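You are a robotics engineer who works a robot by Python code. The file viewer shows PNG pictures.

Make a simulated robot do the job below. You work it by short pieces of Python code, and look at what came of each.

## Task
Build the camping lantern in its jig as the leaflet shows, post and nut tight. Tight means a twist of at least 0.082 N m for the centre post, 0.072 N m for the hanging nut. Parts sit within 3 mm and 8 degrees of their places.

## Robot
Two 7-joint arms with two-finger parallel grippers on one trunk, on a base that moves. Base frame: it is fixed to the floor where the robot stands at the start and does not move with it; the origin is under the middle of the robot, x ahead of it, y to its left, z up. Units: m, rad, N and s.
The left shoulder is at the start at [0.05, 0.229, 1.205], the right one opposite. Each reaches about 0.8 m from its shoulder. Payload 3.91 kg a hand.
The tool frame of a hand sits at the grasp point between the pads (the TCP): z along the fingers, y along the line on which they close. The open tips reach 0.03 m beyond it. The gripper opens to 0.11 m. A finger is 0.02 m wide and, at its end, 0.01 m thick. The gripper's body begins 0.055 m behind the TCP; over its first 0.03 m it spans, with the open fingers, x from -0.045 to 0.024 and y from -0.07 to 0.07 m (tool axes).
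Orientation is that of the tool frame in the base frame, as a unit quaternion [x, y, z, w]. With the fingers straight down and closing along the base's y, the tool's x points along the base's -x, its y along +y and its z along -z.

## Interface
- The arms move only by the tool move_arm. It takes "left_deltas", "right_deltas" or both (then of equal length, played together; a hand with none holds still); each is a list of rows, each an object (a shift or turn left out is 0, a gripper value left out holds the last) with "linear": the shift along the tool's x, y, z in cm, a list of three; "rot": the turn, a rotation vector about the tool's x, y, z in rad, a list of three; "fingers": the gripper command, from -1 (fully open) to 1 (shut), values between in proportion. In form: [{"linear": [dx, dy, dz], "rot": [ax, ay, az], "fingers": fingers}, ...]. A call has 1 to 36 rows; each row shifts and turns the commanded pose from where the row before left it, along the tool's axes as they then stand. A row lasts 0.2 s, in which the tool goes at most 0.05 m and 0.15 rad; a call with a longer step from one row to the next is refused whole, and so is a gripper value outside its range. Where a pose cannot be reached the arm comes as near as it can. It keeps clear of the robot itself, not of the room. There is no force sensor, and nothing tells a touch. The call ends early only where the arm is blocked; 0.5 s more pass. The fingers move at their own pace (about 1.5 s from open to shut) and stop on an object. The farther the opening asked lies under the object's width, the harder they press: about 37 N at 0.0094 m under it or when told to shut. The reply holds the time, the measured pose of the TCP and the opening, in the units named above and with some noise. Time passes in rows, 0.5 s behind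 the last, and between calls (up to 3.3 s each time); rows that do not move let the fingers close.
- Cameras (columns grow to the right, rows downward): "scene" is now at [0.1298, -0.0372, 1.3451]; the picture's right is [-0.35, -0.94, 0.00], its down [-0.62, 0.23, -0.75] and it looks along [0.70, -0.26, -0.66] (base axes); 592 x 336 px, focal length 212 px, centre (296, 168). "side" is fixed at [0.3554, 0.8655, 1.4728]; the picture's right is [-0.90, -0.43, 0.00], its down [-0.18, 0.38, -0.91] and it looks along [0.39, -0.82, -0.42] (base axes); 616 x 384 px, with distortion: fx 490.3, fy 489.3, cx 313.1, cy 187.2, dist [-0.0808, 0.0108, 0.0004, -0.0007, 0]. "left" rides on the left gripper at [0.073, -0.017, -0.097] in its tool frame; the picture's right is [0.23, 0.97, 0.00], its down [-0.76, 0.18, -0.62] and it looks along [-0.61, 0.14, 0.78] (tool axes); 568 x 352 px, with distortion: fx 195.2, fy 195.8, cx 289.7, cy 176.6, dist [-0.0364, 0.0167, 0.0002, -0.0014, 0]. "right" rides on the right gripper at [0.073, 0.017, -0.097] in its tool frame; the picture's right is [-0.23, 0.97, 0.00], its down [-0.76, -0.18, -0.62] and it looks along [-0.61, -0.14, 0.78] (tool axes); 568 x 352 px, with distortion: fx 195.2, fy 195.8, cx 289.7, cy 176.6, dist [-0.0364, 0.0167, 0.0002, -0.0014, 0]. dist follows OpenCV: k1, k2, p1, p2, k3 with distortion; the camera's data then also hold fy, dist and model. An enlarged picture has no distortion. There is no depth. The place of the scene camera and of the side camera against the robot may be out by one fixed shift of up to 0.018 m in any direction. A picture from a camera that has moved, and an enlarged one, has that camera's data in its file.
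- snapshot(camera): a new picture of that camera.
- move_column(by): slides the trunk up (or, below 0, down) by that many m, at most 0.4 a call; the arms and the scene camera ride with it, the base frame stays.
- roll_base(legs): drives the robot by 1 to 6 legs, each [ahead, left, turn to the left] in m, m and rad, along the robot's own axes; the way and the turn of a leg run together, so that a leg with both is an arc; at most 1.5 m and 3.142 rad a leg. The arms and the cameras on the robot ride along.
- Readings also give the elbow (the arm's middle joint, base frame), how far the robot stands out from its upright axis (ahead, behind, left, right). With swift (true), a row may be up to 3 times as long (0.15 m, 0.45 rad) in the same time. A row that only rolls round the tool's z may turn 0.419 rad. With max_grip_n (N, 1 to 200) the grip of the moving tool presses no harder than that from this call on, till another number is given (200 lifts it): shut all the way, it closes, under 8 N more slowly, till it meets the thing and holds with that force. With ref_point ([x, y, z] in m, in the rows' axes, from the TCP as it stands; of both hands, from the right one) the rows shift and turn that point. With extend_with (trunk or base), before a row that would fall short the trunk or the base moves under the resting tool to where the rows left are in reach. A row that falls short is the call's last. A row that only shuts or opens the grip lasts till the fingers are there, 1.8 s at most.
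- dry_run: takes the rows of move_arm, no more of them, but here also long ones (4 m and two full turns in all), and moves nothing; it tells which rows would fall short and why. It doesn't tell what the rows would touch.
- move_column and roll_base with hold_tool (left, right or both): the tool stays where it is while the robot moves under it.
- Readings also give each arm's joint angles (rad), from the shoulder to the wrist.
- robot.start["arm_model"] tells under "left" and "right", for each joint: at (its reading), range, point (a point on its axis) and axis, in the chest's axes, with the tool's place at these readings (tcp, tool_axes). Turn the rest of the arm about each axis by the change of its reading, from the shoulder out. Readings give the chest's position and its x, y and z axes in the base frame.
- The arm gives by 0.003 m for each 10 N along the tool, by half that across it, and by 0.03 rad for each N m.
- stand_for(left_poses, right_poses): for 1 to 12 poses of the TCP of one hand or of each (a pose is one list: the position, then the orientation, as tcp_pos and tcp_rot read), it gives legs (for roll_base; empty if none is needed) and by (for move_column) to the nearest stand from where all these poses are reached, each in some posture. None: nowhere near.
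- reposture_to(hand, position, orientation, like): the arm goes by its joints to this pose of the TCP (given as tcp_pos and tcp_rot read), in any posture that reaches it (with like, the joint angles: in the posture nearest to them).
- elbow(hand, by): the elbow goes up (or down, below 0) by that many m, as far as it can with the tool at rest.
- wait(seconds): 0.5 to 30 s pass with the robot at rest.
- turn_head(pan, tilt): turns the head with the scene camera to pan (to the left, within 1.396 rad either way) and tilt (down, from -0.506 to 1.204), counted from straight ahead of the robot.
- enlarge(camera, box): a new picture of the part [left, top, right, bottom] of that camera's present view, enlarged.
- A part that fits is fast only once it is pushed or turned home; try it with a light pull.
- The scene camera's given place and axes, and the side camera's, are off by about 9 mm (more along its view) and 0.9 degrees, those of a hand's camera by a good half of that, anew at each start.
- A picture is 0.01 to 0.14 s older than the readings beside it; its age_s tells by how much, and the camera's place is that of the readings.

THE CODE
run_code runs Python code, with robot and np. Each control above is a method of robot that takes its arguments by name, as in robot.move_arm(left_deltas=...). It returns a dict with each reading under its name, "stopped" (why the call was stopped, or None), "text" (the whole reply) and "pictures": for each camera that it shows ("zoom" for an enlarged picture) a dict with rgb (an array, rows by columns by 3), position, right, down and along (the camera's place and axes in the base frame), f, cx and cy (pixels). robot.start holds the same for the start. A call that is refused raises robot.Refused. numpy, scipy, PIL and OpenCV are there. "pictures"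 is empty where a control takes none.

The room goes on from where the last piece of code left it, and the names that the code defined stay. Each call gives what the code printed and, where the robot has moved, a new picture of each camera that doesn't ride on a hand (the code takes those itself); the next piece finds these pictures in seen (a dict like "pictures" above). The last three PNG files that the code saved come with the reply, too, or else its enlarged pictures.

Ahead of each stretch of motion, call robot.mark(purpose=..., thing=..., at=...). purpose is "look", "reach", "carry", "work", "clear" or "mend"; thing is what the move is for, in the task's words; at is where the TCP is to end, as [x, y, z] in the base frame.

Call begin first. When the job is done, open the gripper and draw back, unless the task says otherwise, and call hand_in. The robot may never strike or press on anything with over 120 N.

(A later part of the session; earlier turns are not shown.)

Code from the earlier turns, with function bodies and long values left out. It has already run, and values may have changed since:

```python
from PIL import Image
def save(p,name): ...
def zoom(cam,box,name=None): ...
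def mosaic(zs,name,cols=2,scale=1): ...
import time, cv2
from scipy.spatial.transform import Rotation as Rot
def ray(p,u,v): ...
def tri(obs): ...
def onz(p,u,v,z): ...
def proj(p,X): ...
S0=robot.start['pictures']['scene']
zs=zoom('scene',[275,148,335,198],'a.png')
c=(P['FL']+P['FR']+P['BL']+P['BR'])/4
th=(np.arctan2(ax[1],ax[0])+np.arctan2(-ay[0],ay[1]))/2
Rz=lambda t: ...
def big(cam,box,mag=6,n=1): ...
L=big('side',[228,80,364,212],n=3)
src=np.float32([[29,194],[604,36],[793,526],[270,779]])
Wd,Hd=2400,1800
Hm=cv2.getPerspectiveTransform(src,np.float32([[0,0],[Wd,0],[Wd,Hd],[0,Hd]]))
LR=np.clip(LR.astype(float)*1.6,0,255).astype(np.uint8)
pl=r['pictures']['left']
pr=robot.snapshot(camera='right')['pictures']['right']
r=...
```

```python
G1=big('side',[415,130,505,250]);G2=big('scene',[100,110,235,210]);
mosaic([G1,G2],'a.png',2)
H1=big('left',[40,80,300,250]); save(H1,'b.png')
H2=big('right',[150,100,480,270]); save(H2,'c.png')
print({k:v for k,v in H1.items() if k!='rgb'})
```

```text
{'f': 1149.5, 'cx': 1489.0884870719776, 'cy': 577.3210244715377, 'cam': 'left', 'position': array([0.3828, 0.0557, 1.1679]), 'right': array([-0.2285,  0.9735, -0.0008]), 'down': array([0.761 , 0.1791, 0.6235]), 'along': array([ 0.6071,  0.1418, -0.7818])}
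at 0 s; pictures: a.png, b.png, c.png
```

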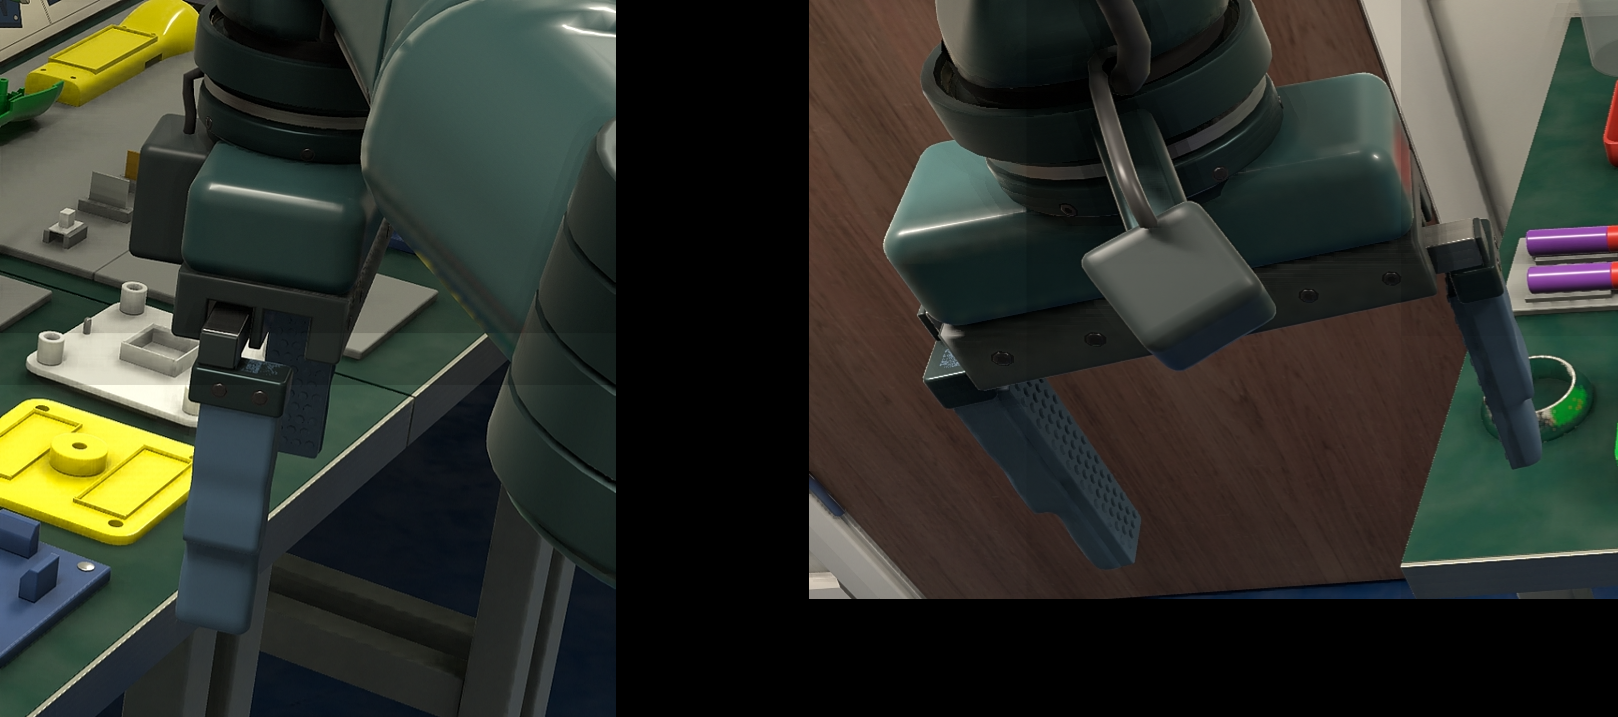

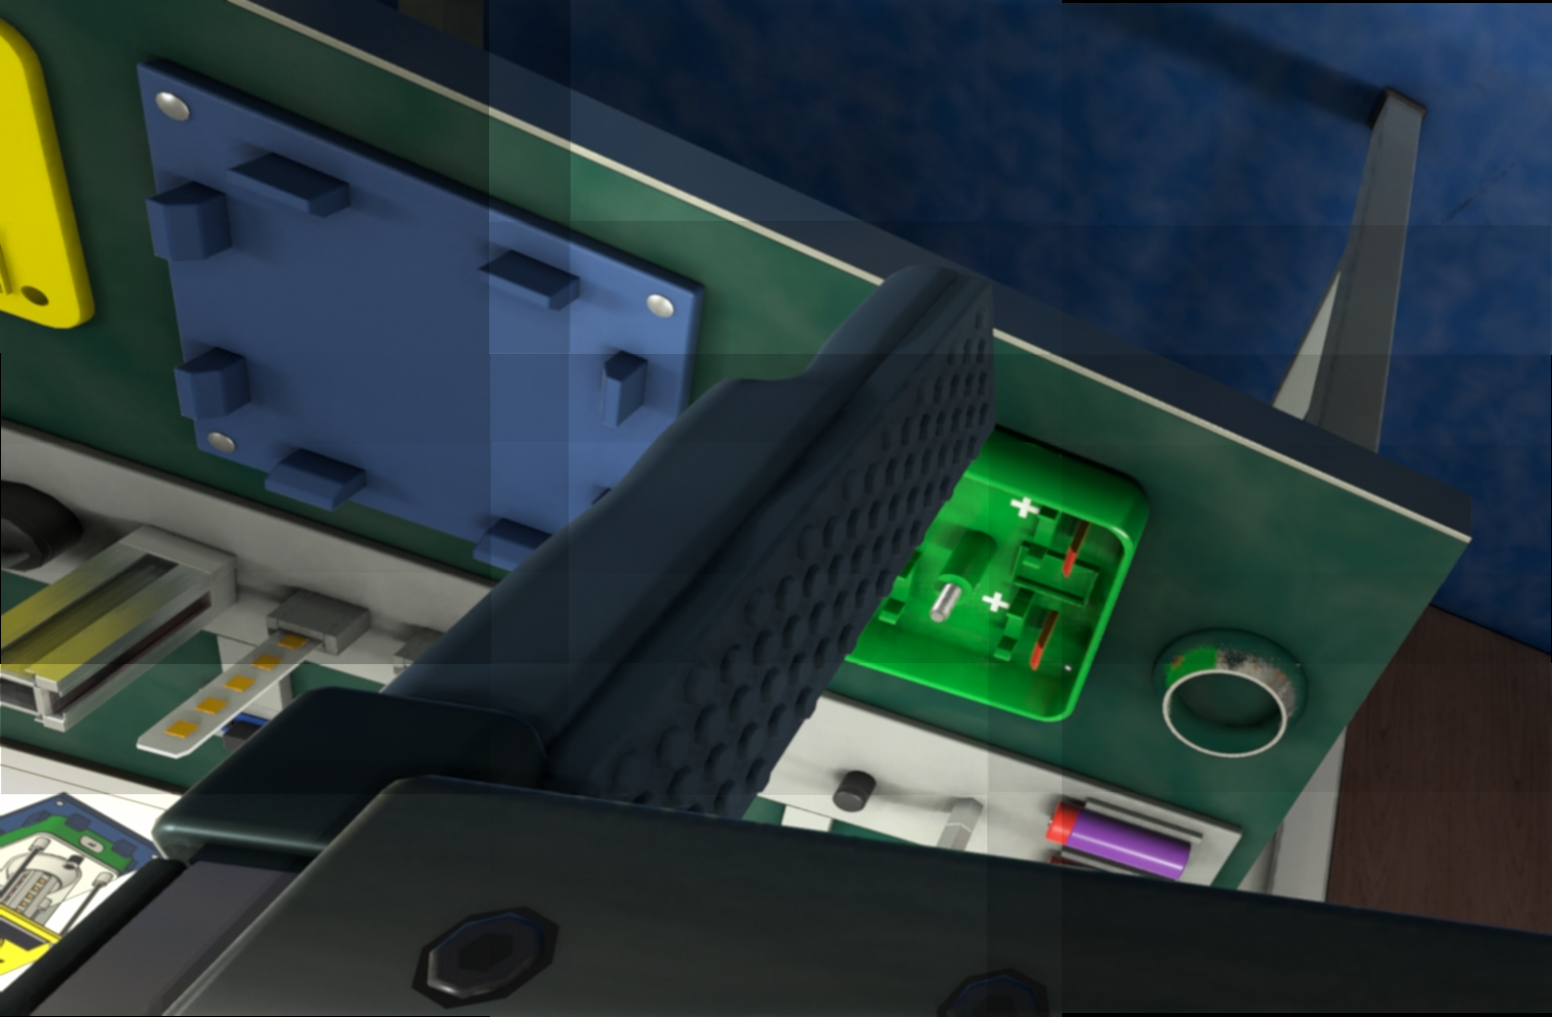

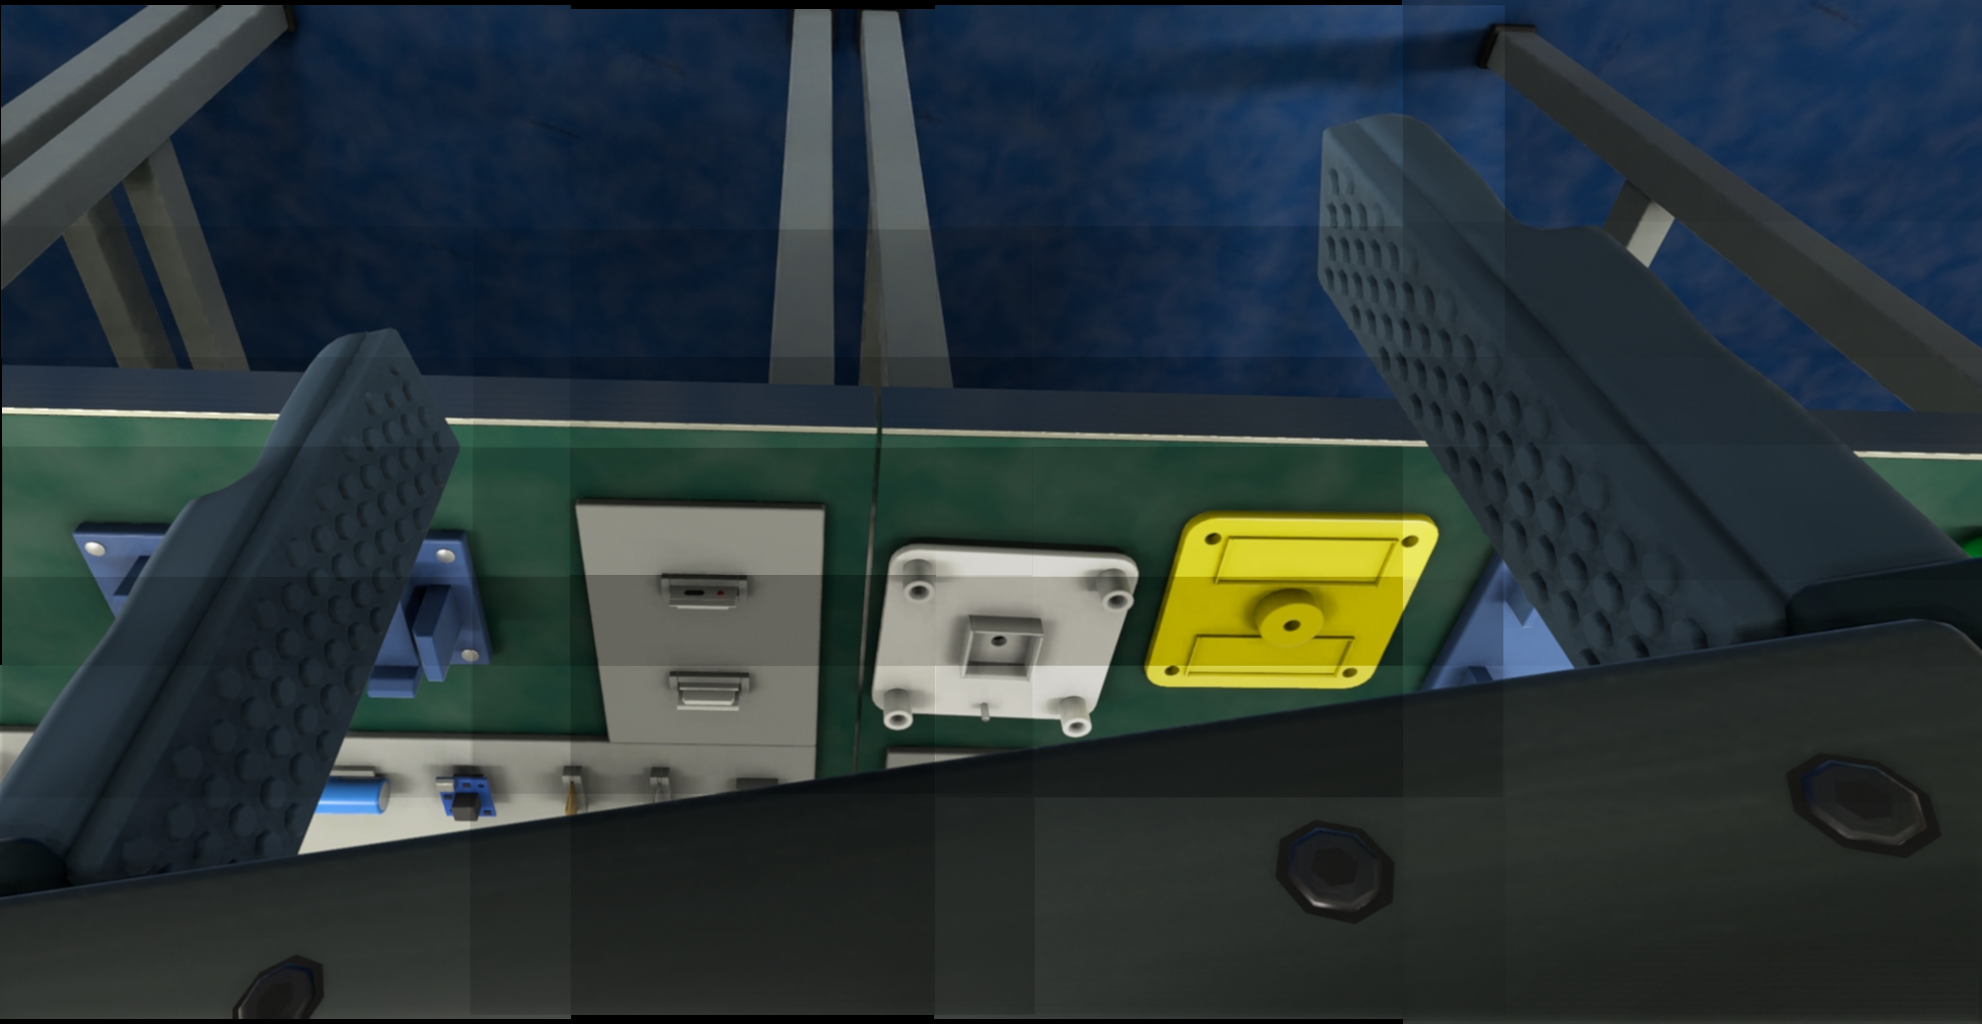

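```python
import pickle, os
from scipy.optimize import least_squares
from scipy import ndimage as ndi
SZ={'scene':(592,336),'side':(616,384),'left':(568,352),'right':(568,352)}
def big(cam,box,mag=6,n=1):
    W,H=SZ[cam]; w,h=W/mag,H/mag
    l,t,r,b=box; l=max(l,0);t=max(t,0);r=min(r,W);b=min(b,H)
    nx=max(1,int(np.ceil((r-l-w)/(w*0.85)-1e-9))+1); ny=max(1,int(np.ceil((b-t-h)/(h*0.85)-1e-9))+1)
    xs=np.linspace(l,r-w,nx) if nx>1 else [(l+r-w)/2]; ys=np.linspace(t,b-h,ny) if ny>1 else [(t+b-h)/2]
    T=[]
    for y in ys:
        for x in xs:
            x=min(max(x,0),W-w); y=min(max(y,0),H-h)
            for k in range(n): T.append(zoom(cam,[x,y,x+w,y+h]))
    f=float(np.median([z['f'] for z in T]))
    x0=min(-z['cx']*f/z['f'] for z in T); y0=min(-z['cy']*f/z['f'] for z in T)
    x1=max((z['rgb'].shape[1]-z['cx'])*f/z['f'] for z in T); y1=max((z['rgb'].shape[0]-z['cy'])*f/z['f'] for z in T)
    OW,OH=int(x1-x0),int(y1-y0)
    tiles=[]
    for z in T:
        s=f/z['f']; ox=(0.5-z['cx'])*s-x0-0.5; oy=(0.5-z['cy'])*s-y0-0.5
        im=np.asarray(z['rgb']).astype(np.float32); hh,ww=im.shape[:2]
        ix,iy=max(0,int(np.floor(ox))),max(0,int(np.floor(oy))); tw,th_=min(OW-ix,int(ww*s)+2),min(OH-iy,int(hh*s)+2)
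        M=np.array([[s,0,ox-ix],[0,s,oy-iy]])
        m=np.outer(np.minimum(np.minimum(np.arange(hh),np.arange(hh)[::-1]),25),np.minimum(np.minimum(np.arange(ww),np.arange(ww)[::-1]),25)).astype(np.float32)
        tiles.append((ix,iy,cv2.warpAffine(im,M,(tw,th_),flags=cv2.INTER_CUBIC,borderMode=cv2.BORDER_REPLICATE),cv2.warpAffine(m,M,(tw,th_),flags=cv2.INTER_LINEAR)))
    N=len(tiles);A=[];B=[]
    for i in range(N):
        for j in range(i+1,N):
            a,b_=tiles[i],tiles[j]
            X0,Y0=max(a[0],b_[0]),max(a[1],b_[1]);X1,Y1=min(a[0]+a[2].shape[1],b_[0]+b_[2].shape[1]),min(a[1]+a[2].shape[0],b_[1]+b_[2].shape[0])
            if X1-X0<8 or Y1-Y0<8: continue
            ia=a[2][Y0-a[1]:Y1-a[1],X0-a[0]:X1-a[0]];ib=b_[2][Y0-b_[1]:Y1-b_[1],X0-b_[0]:X1-b_[0]]
            ok=(ia.max(-1)<235)&(ib.max(-1)<235)
            if ok.sum()<50: continue
            row=np.zeros(N);row[i]=1;row[j]=-1;w_=np.sqrt(ok.sum())/100;A.append(row*w_);B.append(w_*np.log((ib[ok].mean()+.5)/(ia[ok].mean()+.5)))
    g=np.exp(np.linalg.lstsq(np.vstack(A+[np.eye(N)*0.01]),np.r_[B,np.zeros(N)],rcond=None)[0]) if A else np.ones(N)
    acc=np.zeros((OH,OW,3),np.float32); wt=np.zeros((OH,OW),np.float32)
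    for (ix,iy,im,m),gg in zip(tiles,g):
        acc[iy:iy+im.shape[0],ix:ix+im.shape[1]]+=im*gg*m[...,None]; wt[iy:iy+im.shape[0],ix:ix+im.shape[1]]+=m
    # cx,cy are stored for pixel-index coordinates
    out={'rgb':np.clip(acc/np.maximum(wt,1e-3)[...,None],0,255).astype(np.uint8),'f':f,'cx':-x0-0.5,'cy':-y0-0.5,'cam':cam,'valid':wt>1}
    for k in('position','right','down','along'): out[k]=np.array(T[0][k],float)
    return out
V={}
t0=time.time()
V['sc0']=big('scene',[190,55,420,215]);V['sd0']=big('side',[160,80,460,325])
V['L0']=big('left',[0,60,480,290]);V['R0']=big('right',[100,90,568,290])
print(time.time()-t0,[v['rgb'].shape for v in V.values()])
R0=dict(robot.start)
for k in V: V[k]['rd']={a:b for a,b in R0.items() if a not in('pictures','arm_model','text')}
save(V['sd0'],'a.png')
AM=robot.start['arm_model']
def fk(hand,q,full=False):
    m=AM[hand];R=np.eye(3);t=np.zeros(3);pts=[];axs=[]
    for i in range(7):
        a=np.array(m['axis'][i]);a=a/np.linalg.norm(a);p=np.array(m['point'][i])
        pts.append(R@p+t);axs.append(R@a)
        Ri=Rot.from_rotvec(a*(q[i]-m['at'][i])).as_matrix()
        t=t+R@(p-Ri@p);R=R@Ri
    Rt=R@Rot.from_matrix(np.array(m['tool_axes']).T).as_matrix();pt=R@np.array(m['tcp'])+t
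    return (pt,Rt,np.array(pts),np.array(axs)) if full else (pt,Rt)
for e in (0.035,0.2,0.5,1,2.5):
    q=np.array(AM['left']['at']);q[3]=e;_,_,pts,_=fk('left',q,True);print(e,np.linalg.norm(pts[5]-pts[1]))
for n,uv in (('legL',(247,274)),('legR',(350,264))):
    X=onz(S0,*uv,0);print(n,X,Rz(th).T@(X-c))
```

```text
49.62762427330017 [(959, 1379, 3), (1474, 1807, 3), (1376, 2853, 3), (1195, 2785, 3)]
0.035 0.6106453071124281
0.2 0.6109827087783412
0.5 0.6009683413007266
1 0.5545430923781433
2.5 0.2304868860759582
legL [ 0.7446  0.0547 -0.    ] [ 0.0037  0.3223 -0.8183]
legR [ 0.5791 -0.5682  0.    ] [ 0.0104 -0.3221 -0.8183]
at 0 s; pictures: a.png
```

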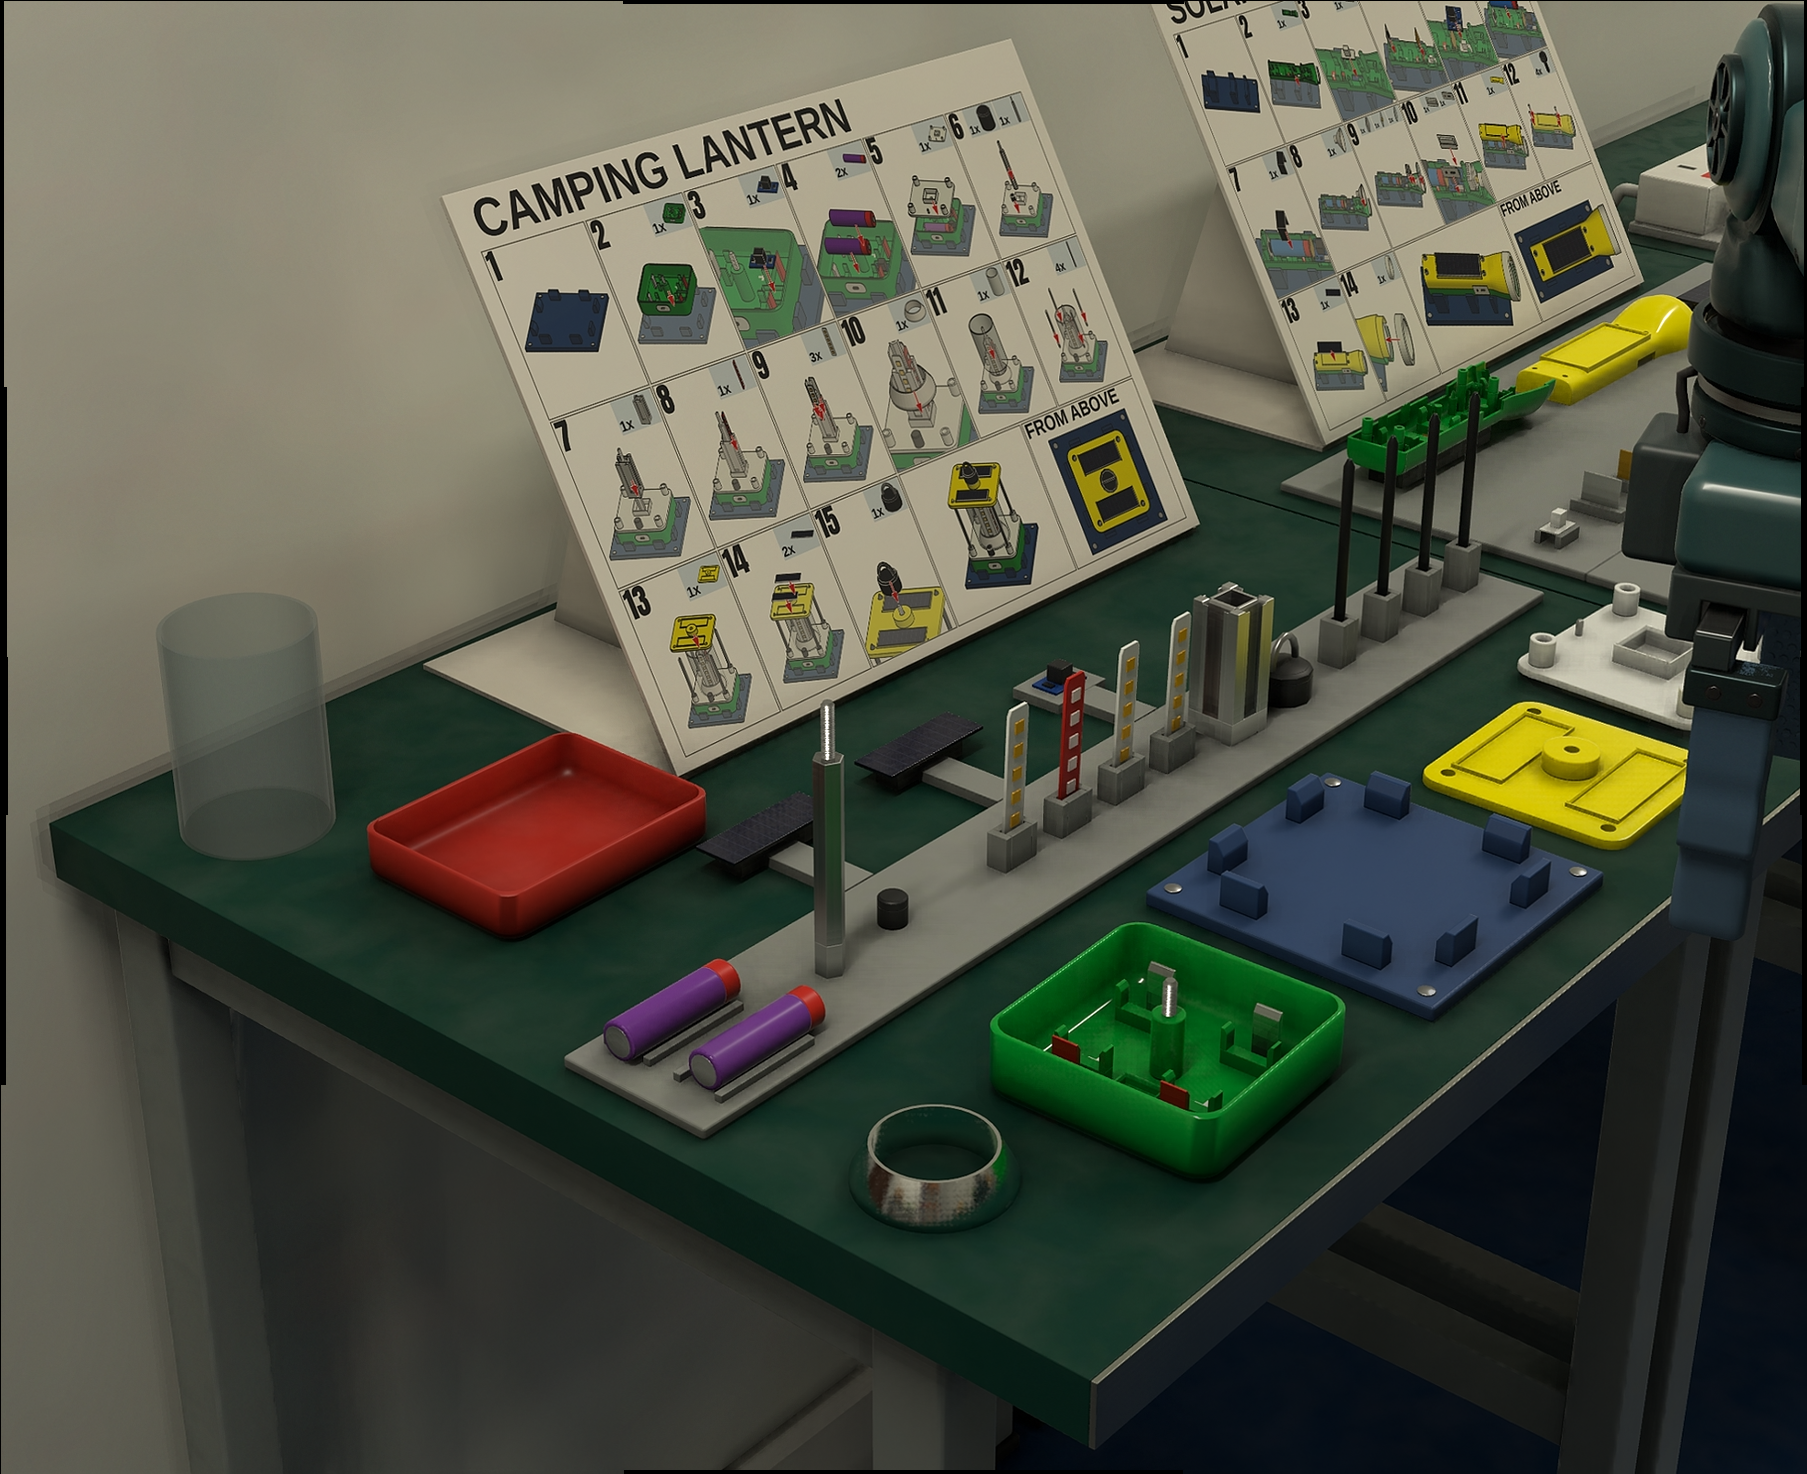

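```python
LOG=[]
def rec(r):
    global RD
    RD={a:b for a,b in r.items() if a not in('pictures','text')}; LOG.append(RD)
    if r.get('stopped'): print('STOPPED',r['stopped'],r['text'])
    return r
rec(robot.start); RD.pop('arm_model',None)
robot.mark(purpose='look',thing='jig and parts on the table',at=[0.4534,0.0725,1.072])
r=rec(robot.turn_head(pan=0.0,tilt=1.0)); print(r['text']); print(r['pictures'].keys())
```

```text
time: 1.2
left_tcp_pos: [0.4534, 0.0725, 1.072]
left_tcp_rot: [-0.001, 1.0, 0.0, 0.0]
left_width: 0.1102
left_joint angles: [1.716, 0.459, -1.576, 1.681, -1.435, 1.614, -1.918]
left_elbow: [0.3376, 0.3499, 1.2468]
right_tcp_pos: [0.25, -0.5286, 1.0784]
right_tcp_rot: [-0.001, 1.0, 0.0, -0.001]
right_width: 0.1099
right_joint angles: [1.943, -0.012, 1.62, 1.99, 1.244, 1.384, 1.204]
right_elbow: [0.339, -0.2456, 1.3178]
trunk travel left (down, up): [-0.425, 0.078]
robot x, y, heading: [-0.0024, 0.0025, 0.001]
stands out: [0.499, 0.295, 0.405, 0.598]
chest position: [-0.0004, 0.0007, 1.2056]
chest axes: [[1.0, 0.0, 0.0], [0.0, 1.0, 0.0], [0.0, 0.0, 1.0]]
head pan, tilt: [0.0, 1.0]
dict_keys([])
at 1 s; pictures: scene, side
```

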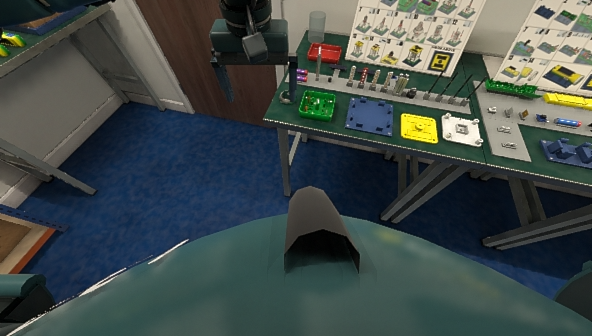

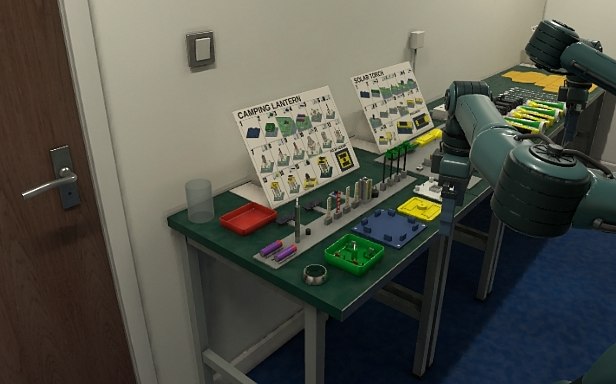

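```python
print({k:v for k,v in seen['scene'].items() if k!='rgb'})
def Rdown(yaw=0.0):  # tool straight down, yaw about base z
    return Rz(yaw)@np.array([[-1,0,0],[0,1,0],[0,0,-1.]])
def T2B(p): return np.array([c[0],c[1],0])+Rz(th)@np.array(p,float)
def pose7(p,R): return [float(x) for x in p]+[float(x) for x in Rot.from_matrix(R).as_quat()]
Lp=[pose7(T2B(p),Rdown(th)) for p in ([0,0,0.85],[0,0,1.08],[0.237,0.153,0.86],[0.236,0.038,0.86],[0.16,0.29,0.85],[-0.01,0.185,0.85])]
Rp=[pose7(T2B(p),Rdown(th)) for p in ([0,0,0.85],[0,0,1.08],[0.242,-0.07,0.86],[0.155,-0.32,0.93],[0.02,-0.29,0.85])]
r=robot.stand_for(left_poses=Lp,right_poses=Rp);print(r)
V['sc1']=big('scene',[270,0,500,160]);V['sc1']['rd']=RD; save(V['sc1'],'a.png')
```

```text
{'position': array([0.1157, 0.    , 1.3182]), 'right': array([-0.0004, -1.    ,  0.    ]), 'down': array([-0.8411,  0.0004, -0.5408]), 'along': array([ 0.5408, -0.0002, -0.8411]), 'f': 212.3, 'cx': 296.0, 'cy': 168.0, 'age_s': 0.054}
{'stopped': None, 'text': 'legs: [[0.375, -0.225, 0.0], [0.0, 0.0, -0.262]]\nby: -0.1', 'legs': [[0.375, -0.225, 0.0], [0.0, 0.0, -0.262]], 'by': -0.1, 'pictures': {}}
at 1 s; pictures: scene, side, a.png
```

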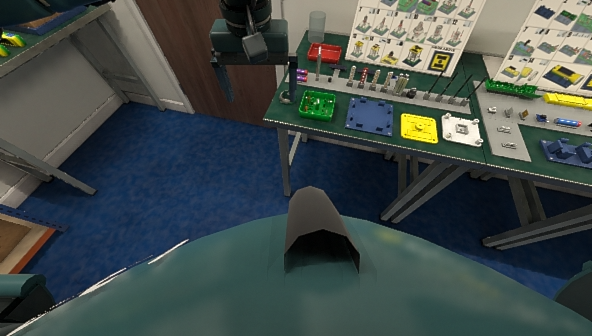

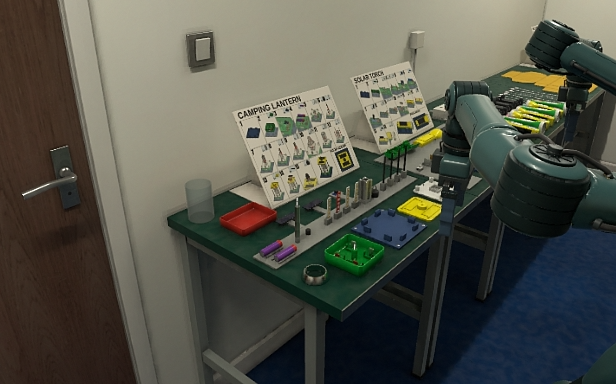

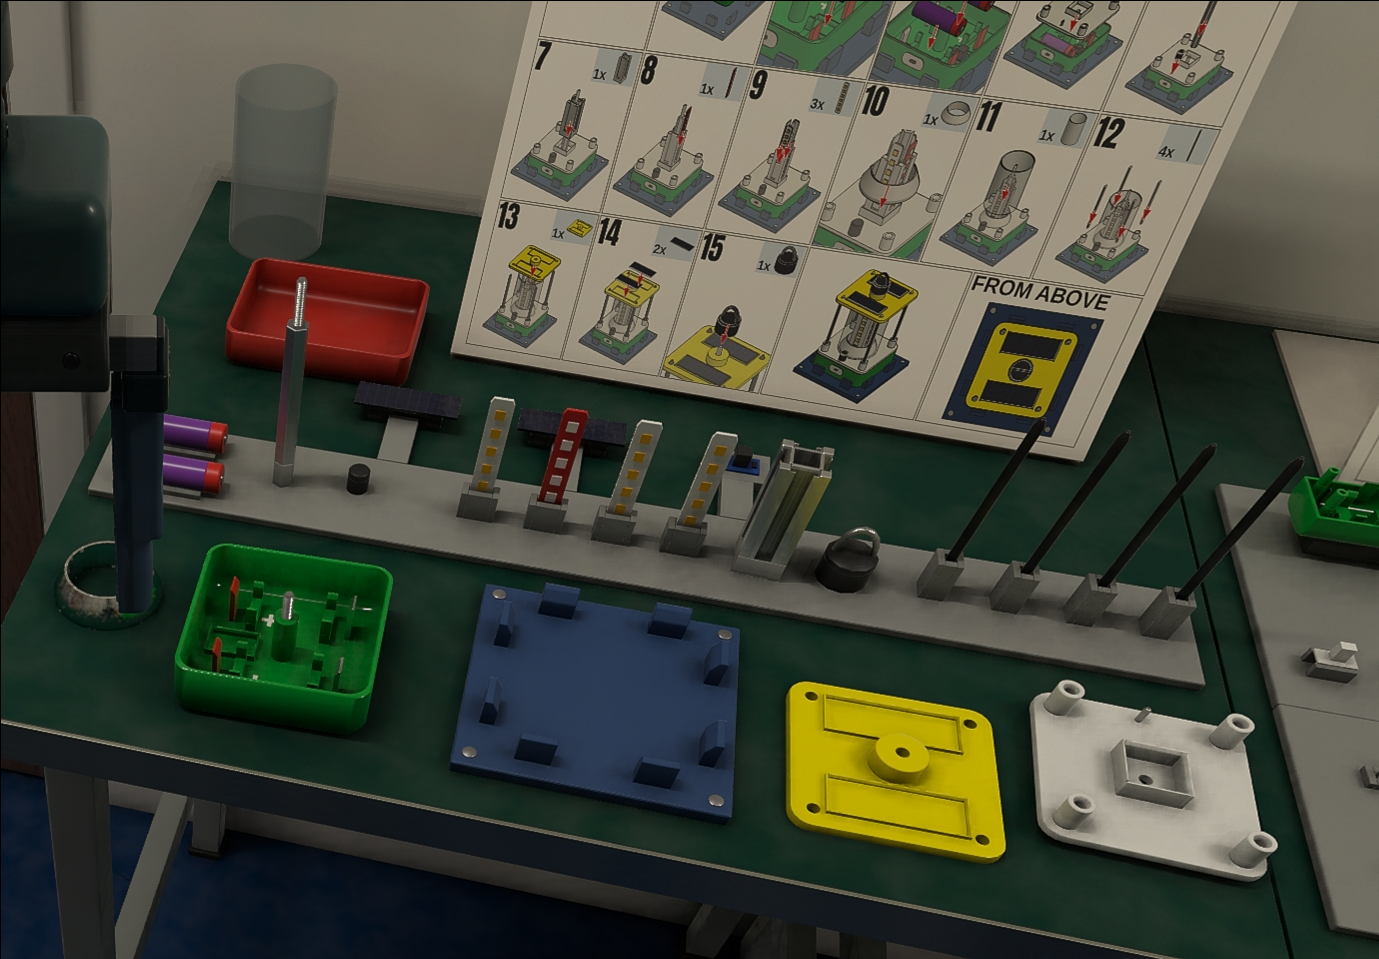

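```python
V['H1']=H1;V['H2']=H2;V['zs']=zs
obs={'sd0':dict(sBL=(1173,887),sFL=(1426,990),sFR=(1578,871),sBR=(1332,782),cBL=(1448,772),cBR=(1533,711),cFL=(1608,827),cC=(1572,749),dBL=(1543,637),dBR=(1625,588),pin=(1580,620),post=(828,702),stud=(1171,978),knob=(893,894),r1=(1349,459),r2=(1393,436),r3=(1434,414),r4=(1475,392),tFL=(704,1134),tFR=(1543,594),lBL=(682,777),lBR=(1199,525),globe=(237,620)),
'sc1':dict(sBL=(499,594),sBR=(725,634),sFL=(469,751),sFR=(716,800),cBL=(811,695),cBR=(970,723),cFL=(812,808),cFR=(982,839),cC=(902,752),dBL=(1071,690),dBR=(1241,723),dFL=(1080,804),dFR=(1261,843),pin=(1148,709),post=(302,279),stud=(289,593),knob=(359,470),r1=(1044,419),r2=(1130,431),r3=(1216,444),r4=(1304,457),tFL=(89,490),tFR=(1204,683),lBL=(452,353),lBR=(1083,461),globe=(287,87)),
'H1':dict(sFR=(172,105),sFL=(659,305),sBR=(221,441),cFL=(35,295),knob=(851,794),stud=(938,616),tFL=(1241,828)),
'H2':dict(cFR=(1213,538),cFL=(1410,541),cBR=(1172,670),cBL=(1350,672),cC=(1292,625),dFR=(918,591),dFL=(1118,599),dBR=(898,718),dBL=(1076,726),pin=(985,718))}
names=sorted({n for o in obs.values() for n in o}); vs=list(obs)
X0={n:tri([(V[v],*obs[v][n]) for v in vs if n in obs[v]])[0] for n in names}
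def camR(p): return Rot.from_matrix(np.array([p['right'],p['down'],p['along']]).T).as_matrix()
def unpack(x):
    cams={v:(Rot.from_rotvec(x[6*i:6*i+3]).as_matrix()@camR(V[v]),V[v]['position']+x[6*i+3:6*i+6]) for i,v in enumerate(vs)}
    return cams,dict(zip(names,x[6*len(vs):].reshape(-1,3)))
def res(x):
    cams,X=unpack(x);r=[]
    for i,v in enumerate(vs):
        R,C=cams[v];p=V[v]
        for n,uv in obs[v].items():
            q=R.T@(X[n]-C);r+=[q[0]/q[2]*p['f']+p['cx']-uv[0],q[1]/q[2]*p['f']+p['cy']-uv[1]]
        s=0.55 if v[0]=='H' else 1
        r+=list(x[6*i:6*i+3]/(0.009*s))+list(x[6*i+3:6*i+6]/(0.006*s))
    for g in (['sBL','sBR','sFL','sFR'],['cBL','cBR','cFL','cFR'],['dBL','dBR','dFL','dFR'],['r1','r2','r3','r4'],['tFL','tFR']):
        zz=np.array([X[n][2] for n in g]);r+=list((zz-zz.mean())/0.0003)
    return np.array(r)
s=least_squares(res,np.r_[np.zeros(6*len(vs)),np.array([X0[n] for n in names]).ravel()],x_scale=0.001)
cams,X=unpack(s.x);print(np.sqrt(np.mean(s.fun**2)),np.abs(s.fun).max());print(s.x[:24].reshape(-1,6))
c=np.mean([X[n] for n in('sBL','sBR','sFL','sFR')],0)
ax=(X['sBL']+X['sBR']-X['sFL']-X['sFR'])/2; ay=(X['sBL']+X['sFL']-X['sBR']-X['sFR'])/2
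th=(np.arctan2(ax[1],ax[0])+np.arctan2(-ay[0],ay[1]))/2;print(c,th,np.linalg.norm(ax),np.linalg.norm(ay))
for n in names: print(n,(Rz(th).T@(X[n]-[c[0],c[1],0])*1000).round(1))
```

```text
9.557446096335982 68.68857440873467
[[-0.008  -0.0213  0.0365 -0.0514 -0.0067 -0.027 ]
 [-0.0335 -0.0062  0.0138 -0.0004  0.0022 -0.0158]
 [ 0.022   0.0151 -0.0434  0.0001  0.0116  0.0105]
 [ 0.0025 -0.0063 -0.0244  0.0156 -0.0103  0.0025]]
[ 0.6529 -0.259   0.8049] -0.2931524081832238 0.13996028908782865 0.13667280827539835
cBL [  51.9 -115.5  803.4]
cBR [  57.9 -201.9  803.2]
cC [  10.2 -159.7  813.6]
cFL [ -15.5 -110.9  803.4]
cFR [ -30.1 -204.1  803.4]
dBL [  83.  -247.9  820. ]
dBR [  85.2 -335.6  819.6]
dFL [  -6.6 -245.   819.9]
dFR [  -6.5 -333.2  819.9]
globe [439.3 307.3 905.3]
knob [145.8 170.5 814. ]
lBL [319.5 144.2 805.3]
lBR [ 341.9 -282.7  805.5]
pin [  87.2 -291.7  814.5]
post [129.6 223.9 933.7]
r1 [ 162.6 -179.3  919.6]
r2 [ 166.7 -223.   919.6]
r3 [ 171.  -266.3  919.5]
r4 [ 174.9 -310.2  919.5]
sBL [ 70.9  69.6 805.3]
sBR [ 69.  -68.8 804.3]
sFL [-70.1  67.1 805. ]
sFR [-69.9 -67.9 805.2]
stud [-21.7 185.1 847.1]
tFL [ 90.5 338.5 800.8]
tFR [ 139.8 -337.1  801.1]
at 1 s; pictures: none, as the robot has not moved
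```

```python
obs['H1']['cBL']=obs['H1'].pop('cFL')
X0={n:tri([(V[v],*obs[v][n]) for v in vs if n in obs[v]])[0] for n in names}
s=least_squares(res,np.r_[np.zeros(6*len(vs)),np.array([X0[n] for n in names]).ravel()],x_scale=0.001)
cams,X=unpack(s.x);print(np.sqrt(np.mean(s.fun**2)),np.abs(s.fun).max());print(s.x[:24].reshape(-1,6))
c=np.mean([X[n] for n in('sBL','sBR','sFL','sFR')],0)
ax=(X['sBL']+X['sBR']-X['sFL']-X['sFR'])/2; ay=(X['sBL']+X['sFL']-X['sBR']-X['sFR'])/2
th=(np.arctan2(ax[1],ax[0])+np.arctan2(-ay[0],ay[1]))/2;print(c,th,np.linalg.norm(ax),np.linalg.norm(ay))
for n in names: print(n,(Rz(th).T@(X[n]-[c[0],c[1],0])*1000).round(1))
```

```text
0.6102377653049902 2.3090009424486198
[[ 0.0053  0.0065 -0.007   0.0063  0.001  -0.0013]
 [-0.0007  0.0148  0.0016  0.0022  0.0012  0.0095]
 [ 0.0065 -0.0005  0.0071 -0.0051 -0.0005 -0.0026]
 [-0.0001 -0.0057 -0.0052  0.0025 -0.0002  0.0001]]
[ 0.6495 -0.2501  0.8121] -0.26682347852258803 0.13138779460579722 0.13134517415074196
cBL [  31.6 -115.6  808.8]
cBR [  32.9 -201.1  808.7]
cC [ -10.9 -158.7  818.7]
cFL [ -54.2 -116.3  808.8]
cFR [ -53.2 -202.1  808.8]
dBL [  54.8 -246.8  825.5]
dBR [  52.4 -332.4  825.3]
dFL [ -31.8 -242.7  825.4]
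dFR [ -34.  -329.   825.2]
globe [436.1 284.1 908.6]
knob [143.3 166.6 823.3]
lBL [309.3 129.6 809.8]
lBR [ 299.3 -286.7  808.8]
pin [  56.3 -289.6  820.5]
post [137.9 214.1 938.4]
r1 [ 142.1 -186.6  921.2]
r2 [ 142.5 -228.9  921.3]
r3 [ 143.  -270.7  921.2]
r4 [ 143.  -312.7  921.3]
sBL [ 65.3  65.7 812.2]
sBR [ 66.1 -66.  812.1]
sFL [-65.6  65.6 812.1]
sFR [-65.8 -65.4 812.1]
stud [-14.3 181.  852.2]
tFL [ 99.  332.8 807.8]
tFR [ 101.2 -332.4  807.9]
at 1 s; pictures: none, as the robot has not moved
```

```python
tgt=c[:2]+Rz(th)[:2,:2]@[-0.33,0]; leg=Rz(th)[:2,:2].T@tgt; print(tgt,leg)
robot.mark(purpose='reach',thing='lantern base',at=[float(x) for x in T2B([0.123,0.0725,1.072])])
r=rec(robot.roll_base(legs=[[0,0,float(th)],[float(leg[0]),float(leg[1]),0]])); print(r['text'])
r=rec(robot.turn_head(pan=0.0,tilt=0.68)); print(r['text'])
```

```text
[ 0.3312 -0.1631] [ 0.3625 -0.07  ]
time: 4.6
left_tcp_pos: [0.7874, -0.2151, 1.0726]
left_tcp_rot: [0.135, 0.991, 0.0, 0.0]
left_width: 0.1102
left_joint angles: [1.716, 0.459, -1.576, 1.681, -1.435, 1.614, -1.918]
left_elbow: [0.7459, 0.0817, 1.246]
right_tcp_pos: [0.4307, -0.7397, 1.0777]
right_tcp_rot: [0.135, 0.991, -0.001, 0.0]
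right_width: 0.1099
right_joint angles: [1.943, -0.012, 1.62, 1.99, 1.244, 1.384, 1.204]
right_elbow: [0.5924, -0.491, 1.3149]
trunk travel left (down, up): [-0.425, 0.078]
robot x, y, heading: [0.3264, -0.1649, -0.271]
stands out: [0.499, 0.295, 0.405, 0.598]
chest position: [0.3307, -0.1634, 1.2057]
chest axes: [[0.9637, -0.2669, 0.0006], [0.2669, 0.9637, -0.0001], [-0.0006, 0.0003, 1.0]]
head pan, tilt: [0.0, 1.0]
time: 5.8
left_tcp_pos: [0.7884, -0.2134, 1.0727]
left_tcp_rot: [0.135, 0.991, 0.0, 0.0]
left_width: 0.1102
left_joint angles: [1.716, 0.459, -1.576, 1.681, -1.435, 1.614, -1.918]
left_elbow: [0.7448, 0.0842, 1.2463]
right_tcp_pos: [0.4317, -0.7419, 1.0766]
right_tcp_rot: [0.135, 0.991, -0.001, 0.0]
right_width: 0.1099
right_joint angles: [1.943, -0.012, 1.62, 1.99, 1.244, 1.384, 1.204]
right_elbow: [0.5913, -0.4915, 1.3166]
trunk travel left (down, up): [-0.425, 0.078]
robot x, y, heading: [0.3269, -0.1652, -0.271]
stands out: [0.499, 0.295, 0.405, 0.598]
chest position: [0.3316, -0.1637, 1.2052]
chest axes: [[0.9637, -0.2669, 0.0], [0.2669, 0.9637, 0.0], [0.0, 0.0, 1.0]]
head pan, tilt: [0.0, 0.681]
at 6 s; pictures: scene, side
```

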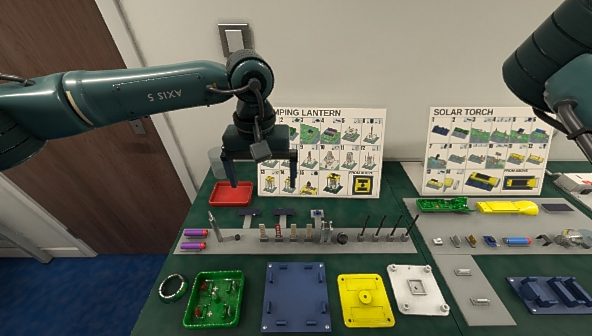

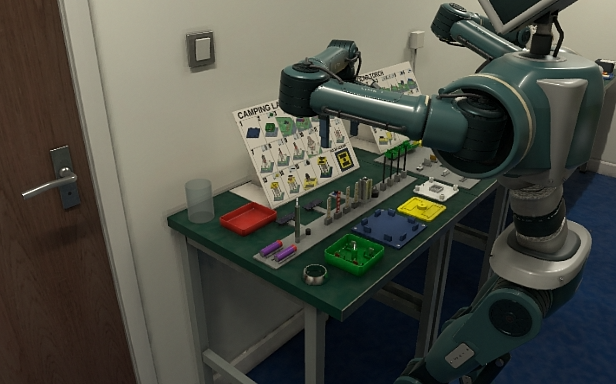

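```python
def grab(name,cam,box,mag=6,n=1):
    V[name]=big(cam,box,mag,n);V[name]['rd']=RD;return V[name]
grab('sc2','scene',[150,100,460,336]);grab('sd2','side',[160,150,460,325]);grab('L2','left',[0,0,568,290]);grab('R2','right',[240,0,568,270])
save(V['sc2'],'a.png')
Image.fromarray(V['L2']['rgb'][::-1,::-1]).resize((V['L2']['rgb'].shape[1]*6//10,V['L2']['rgb'].shape[0]*6//10),Image.LANCZOS).save('b.png')
print([V[k]['rgb'].shape for k in('sc2','sd2','L2','R2')])
```

```text
[(1415, 1859, 3), (1053, 1807, 3), (1725, 3355, 3), (1601, 1946, 3)]
at 6 s; pictures: a.png
```

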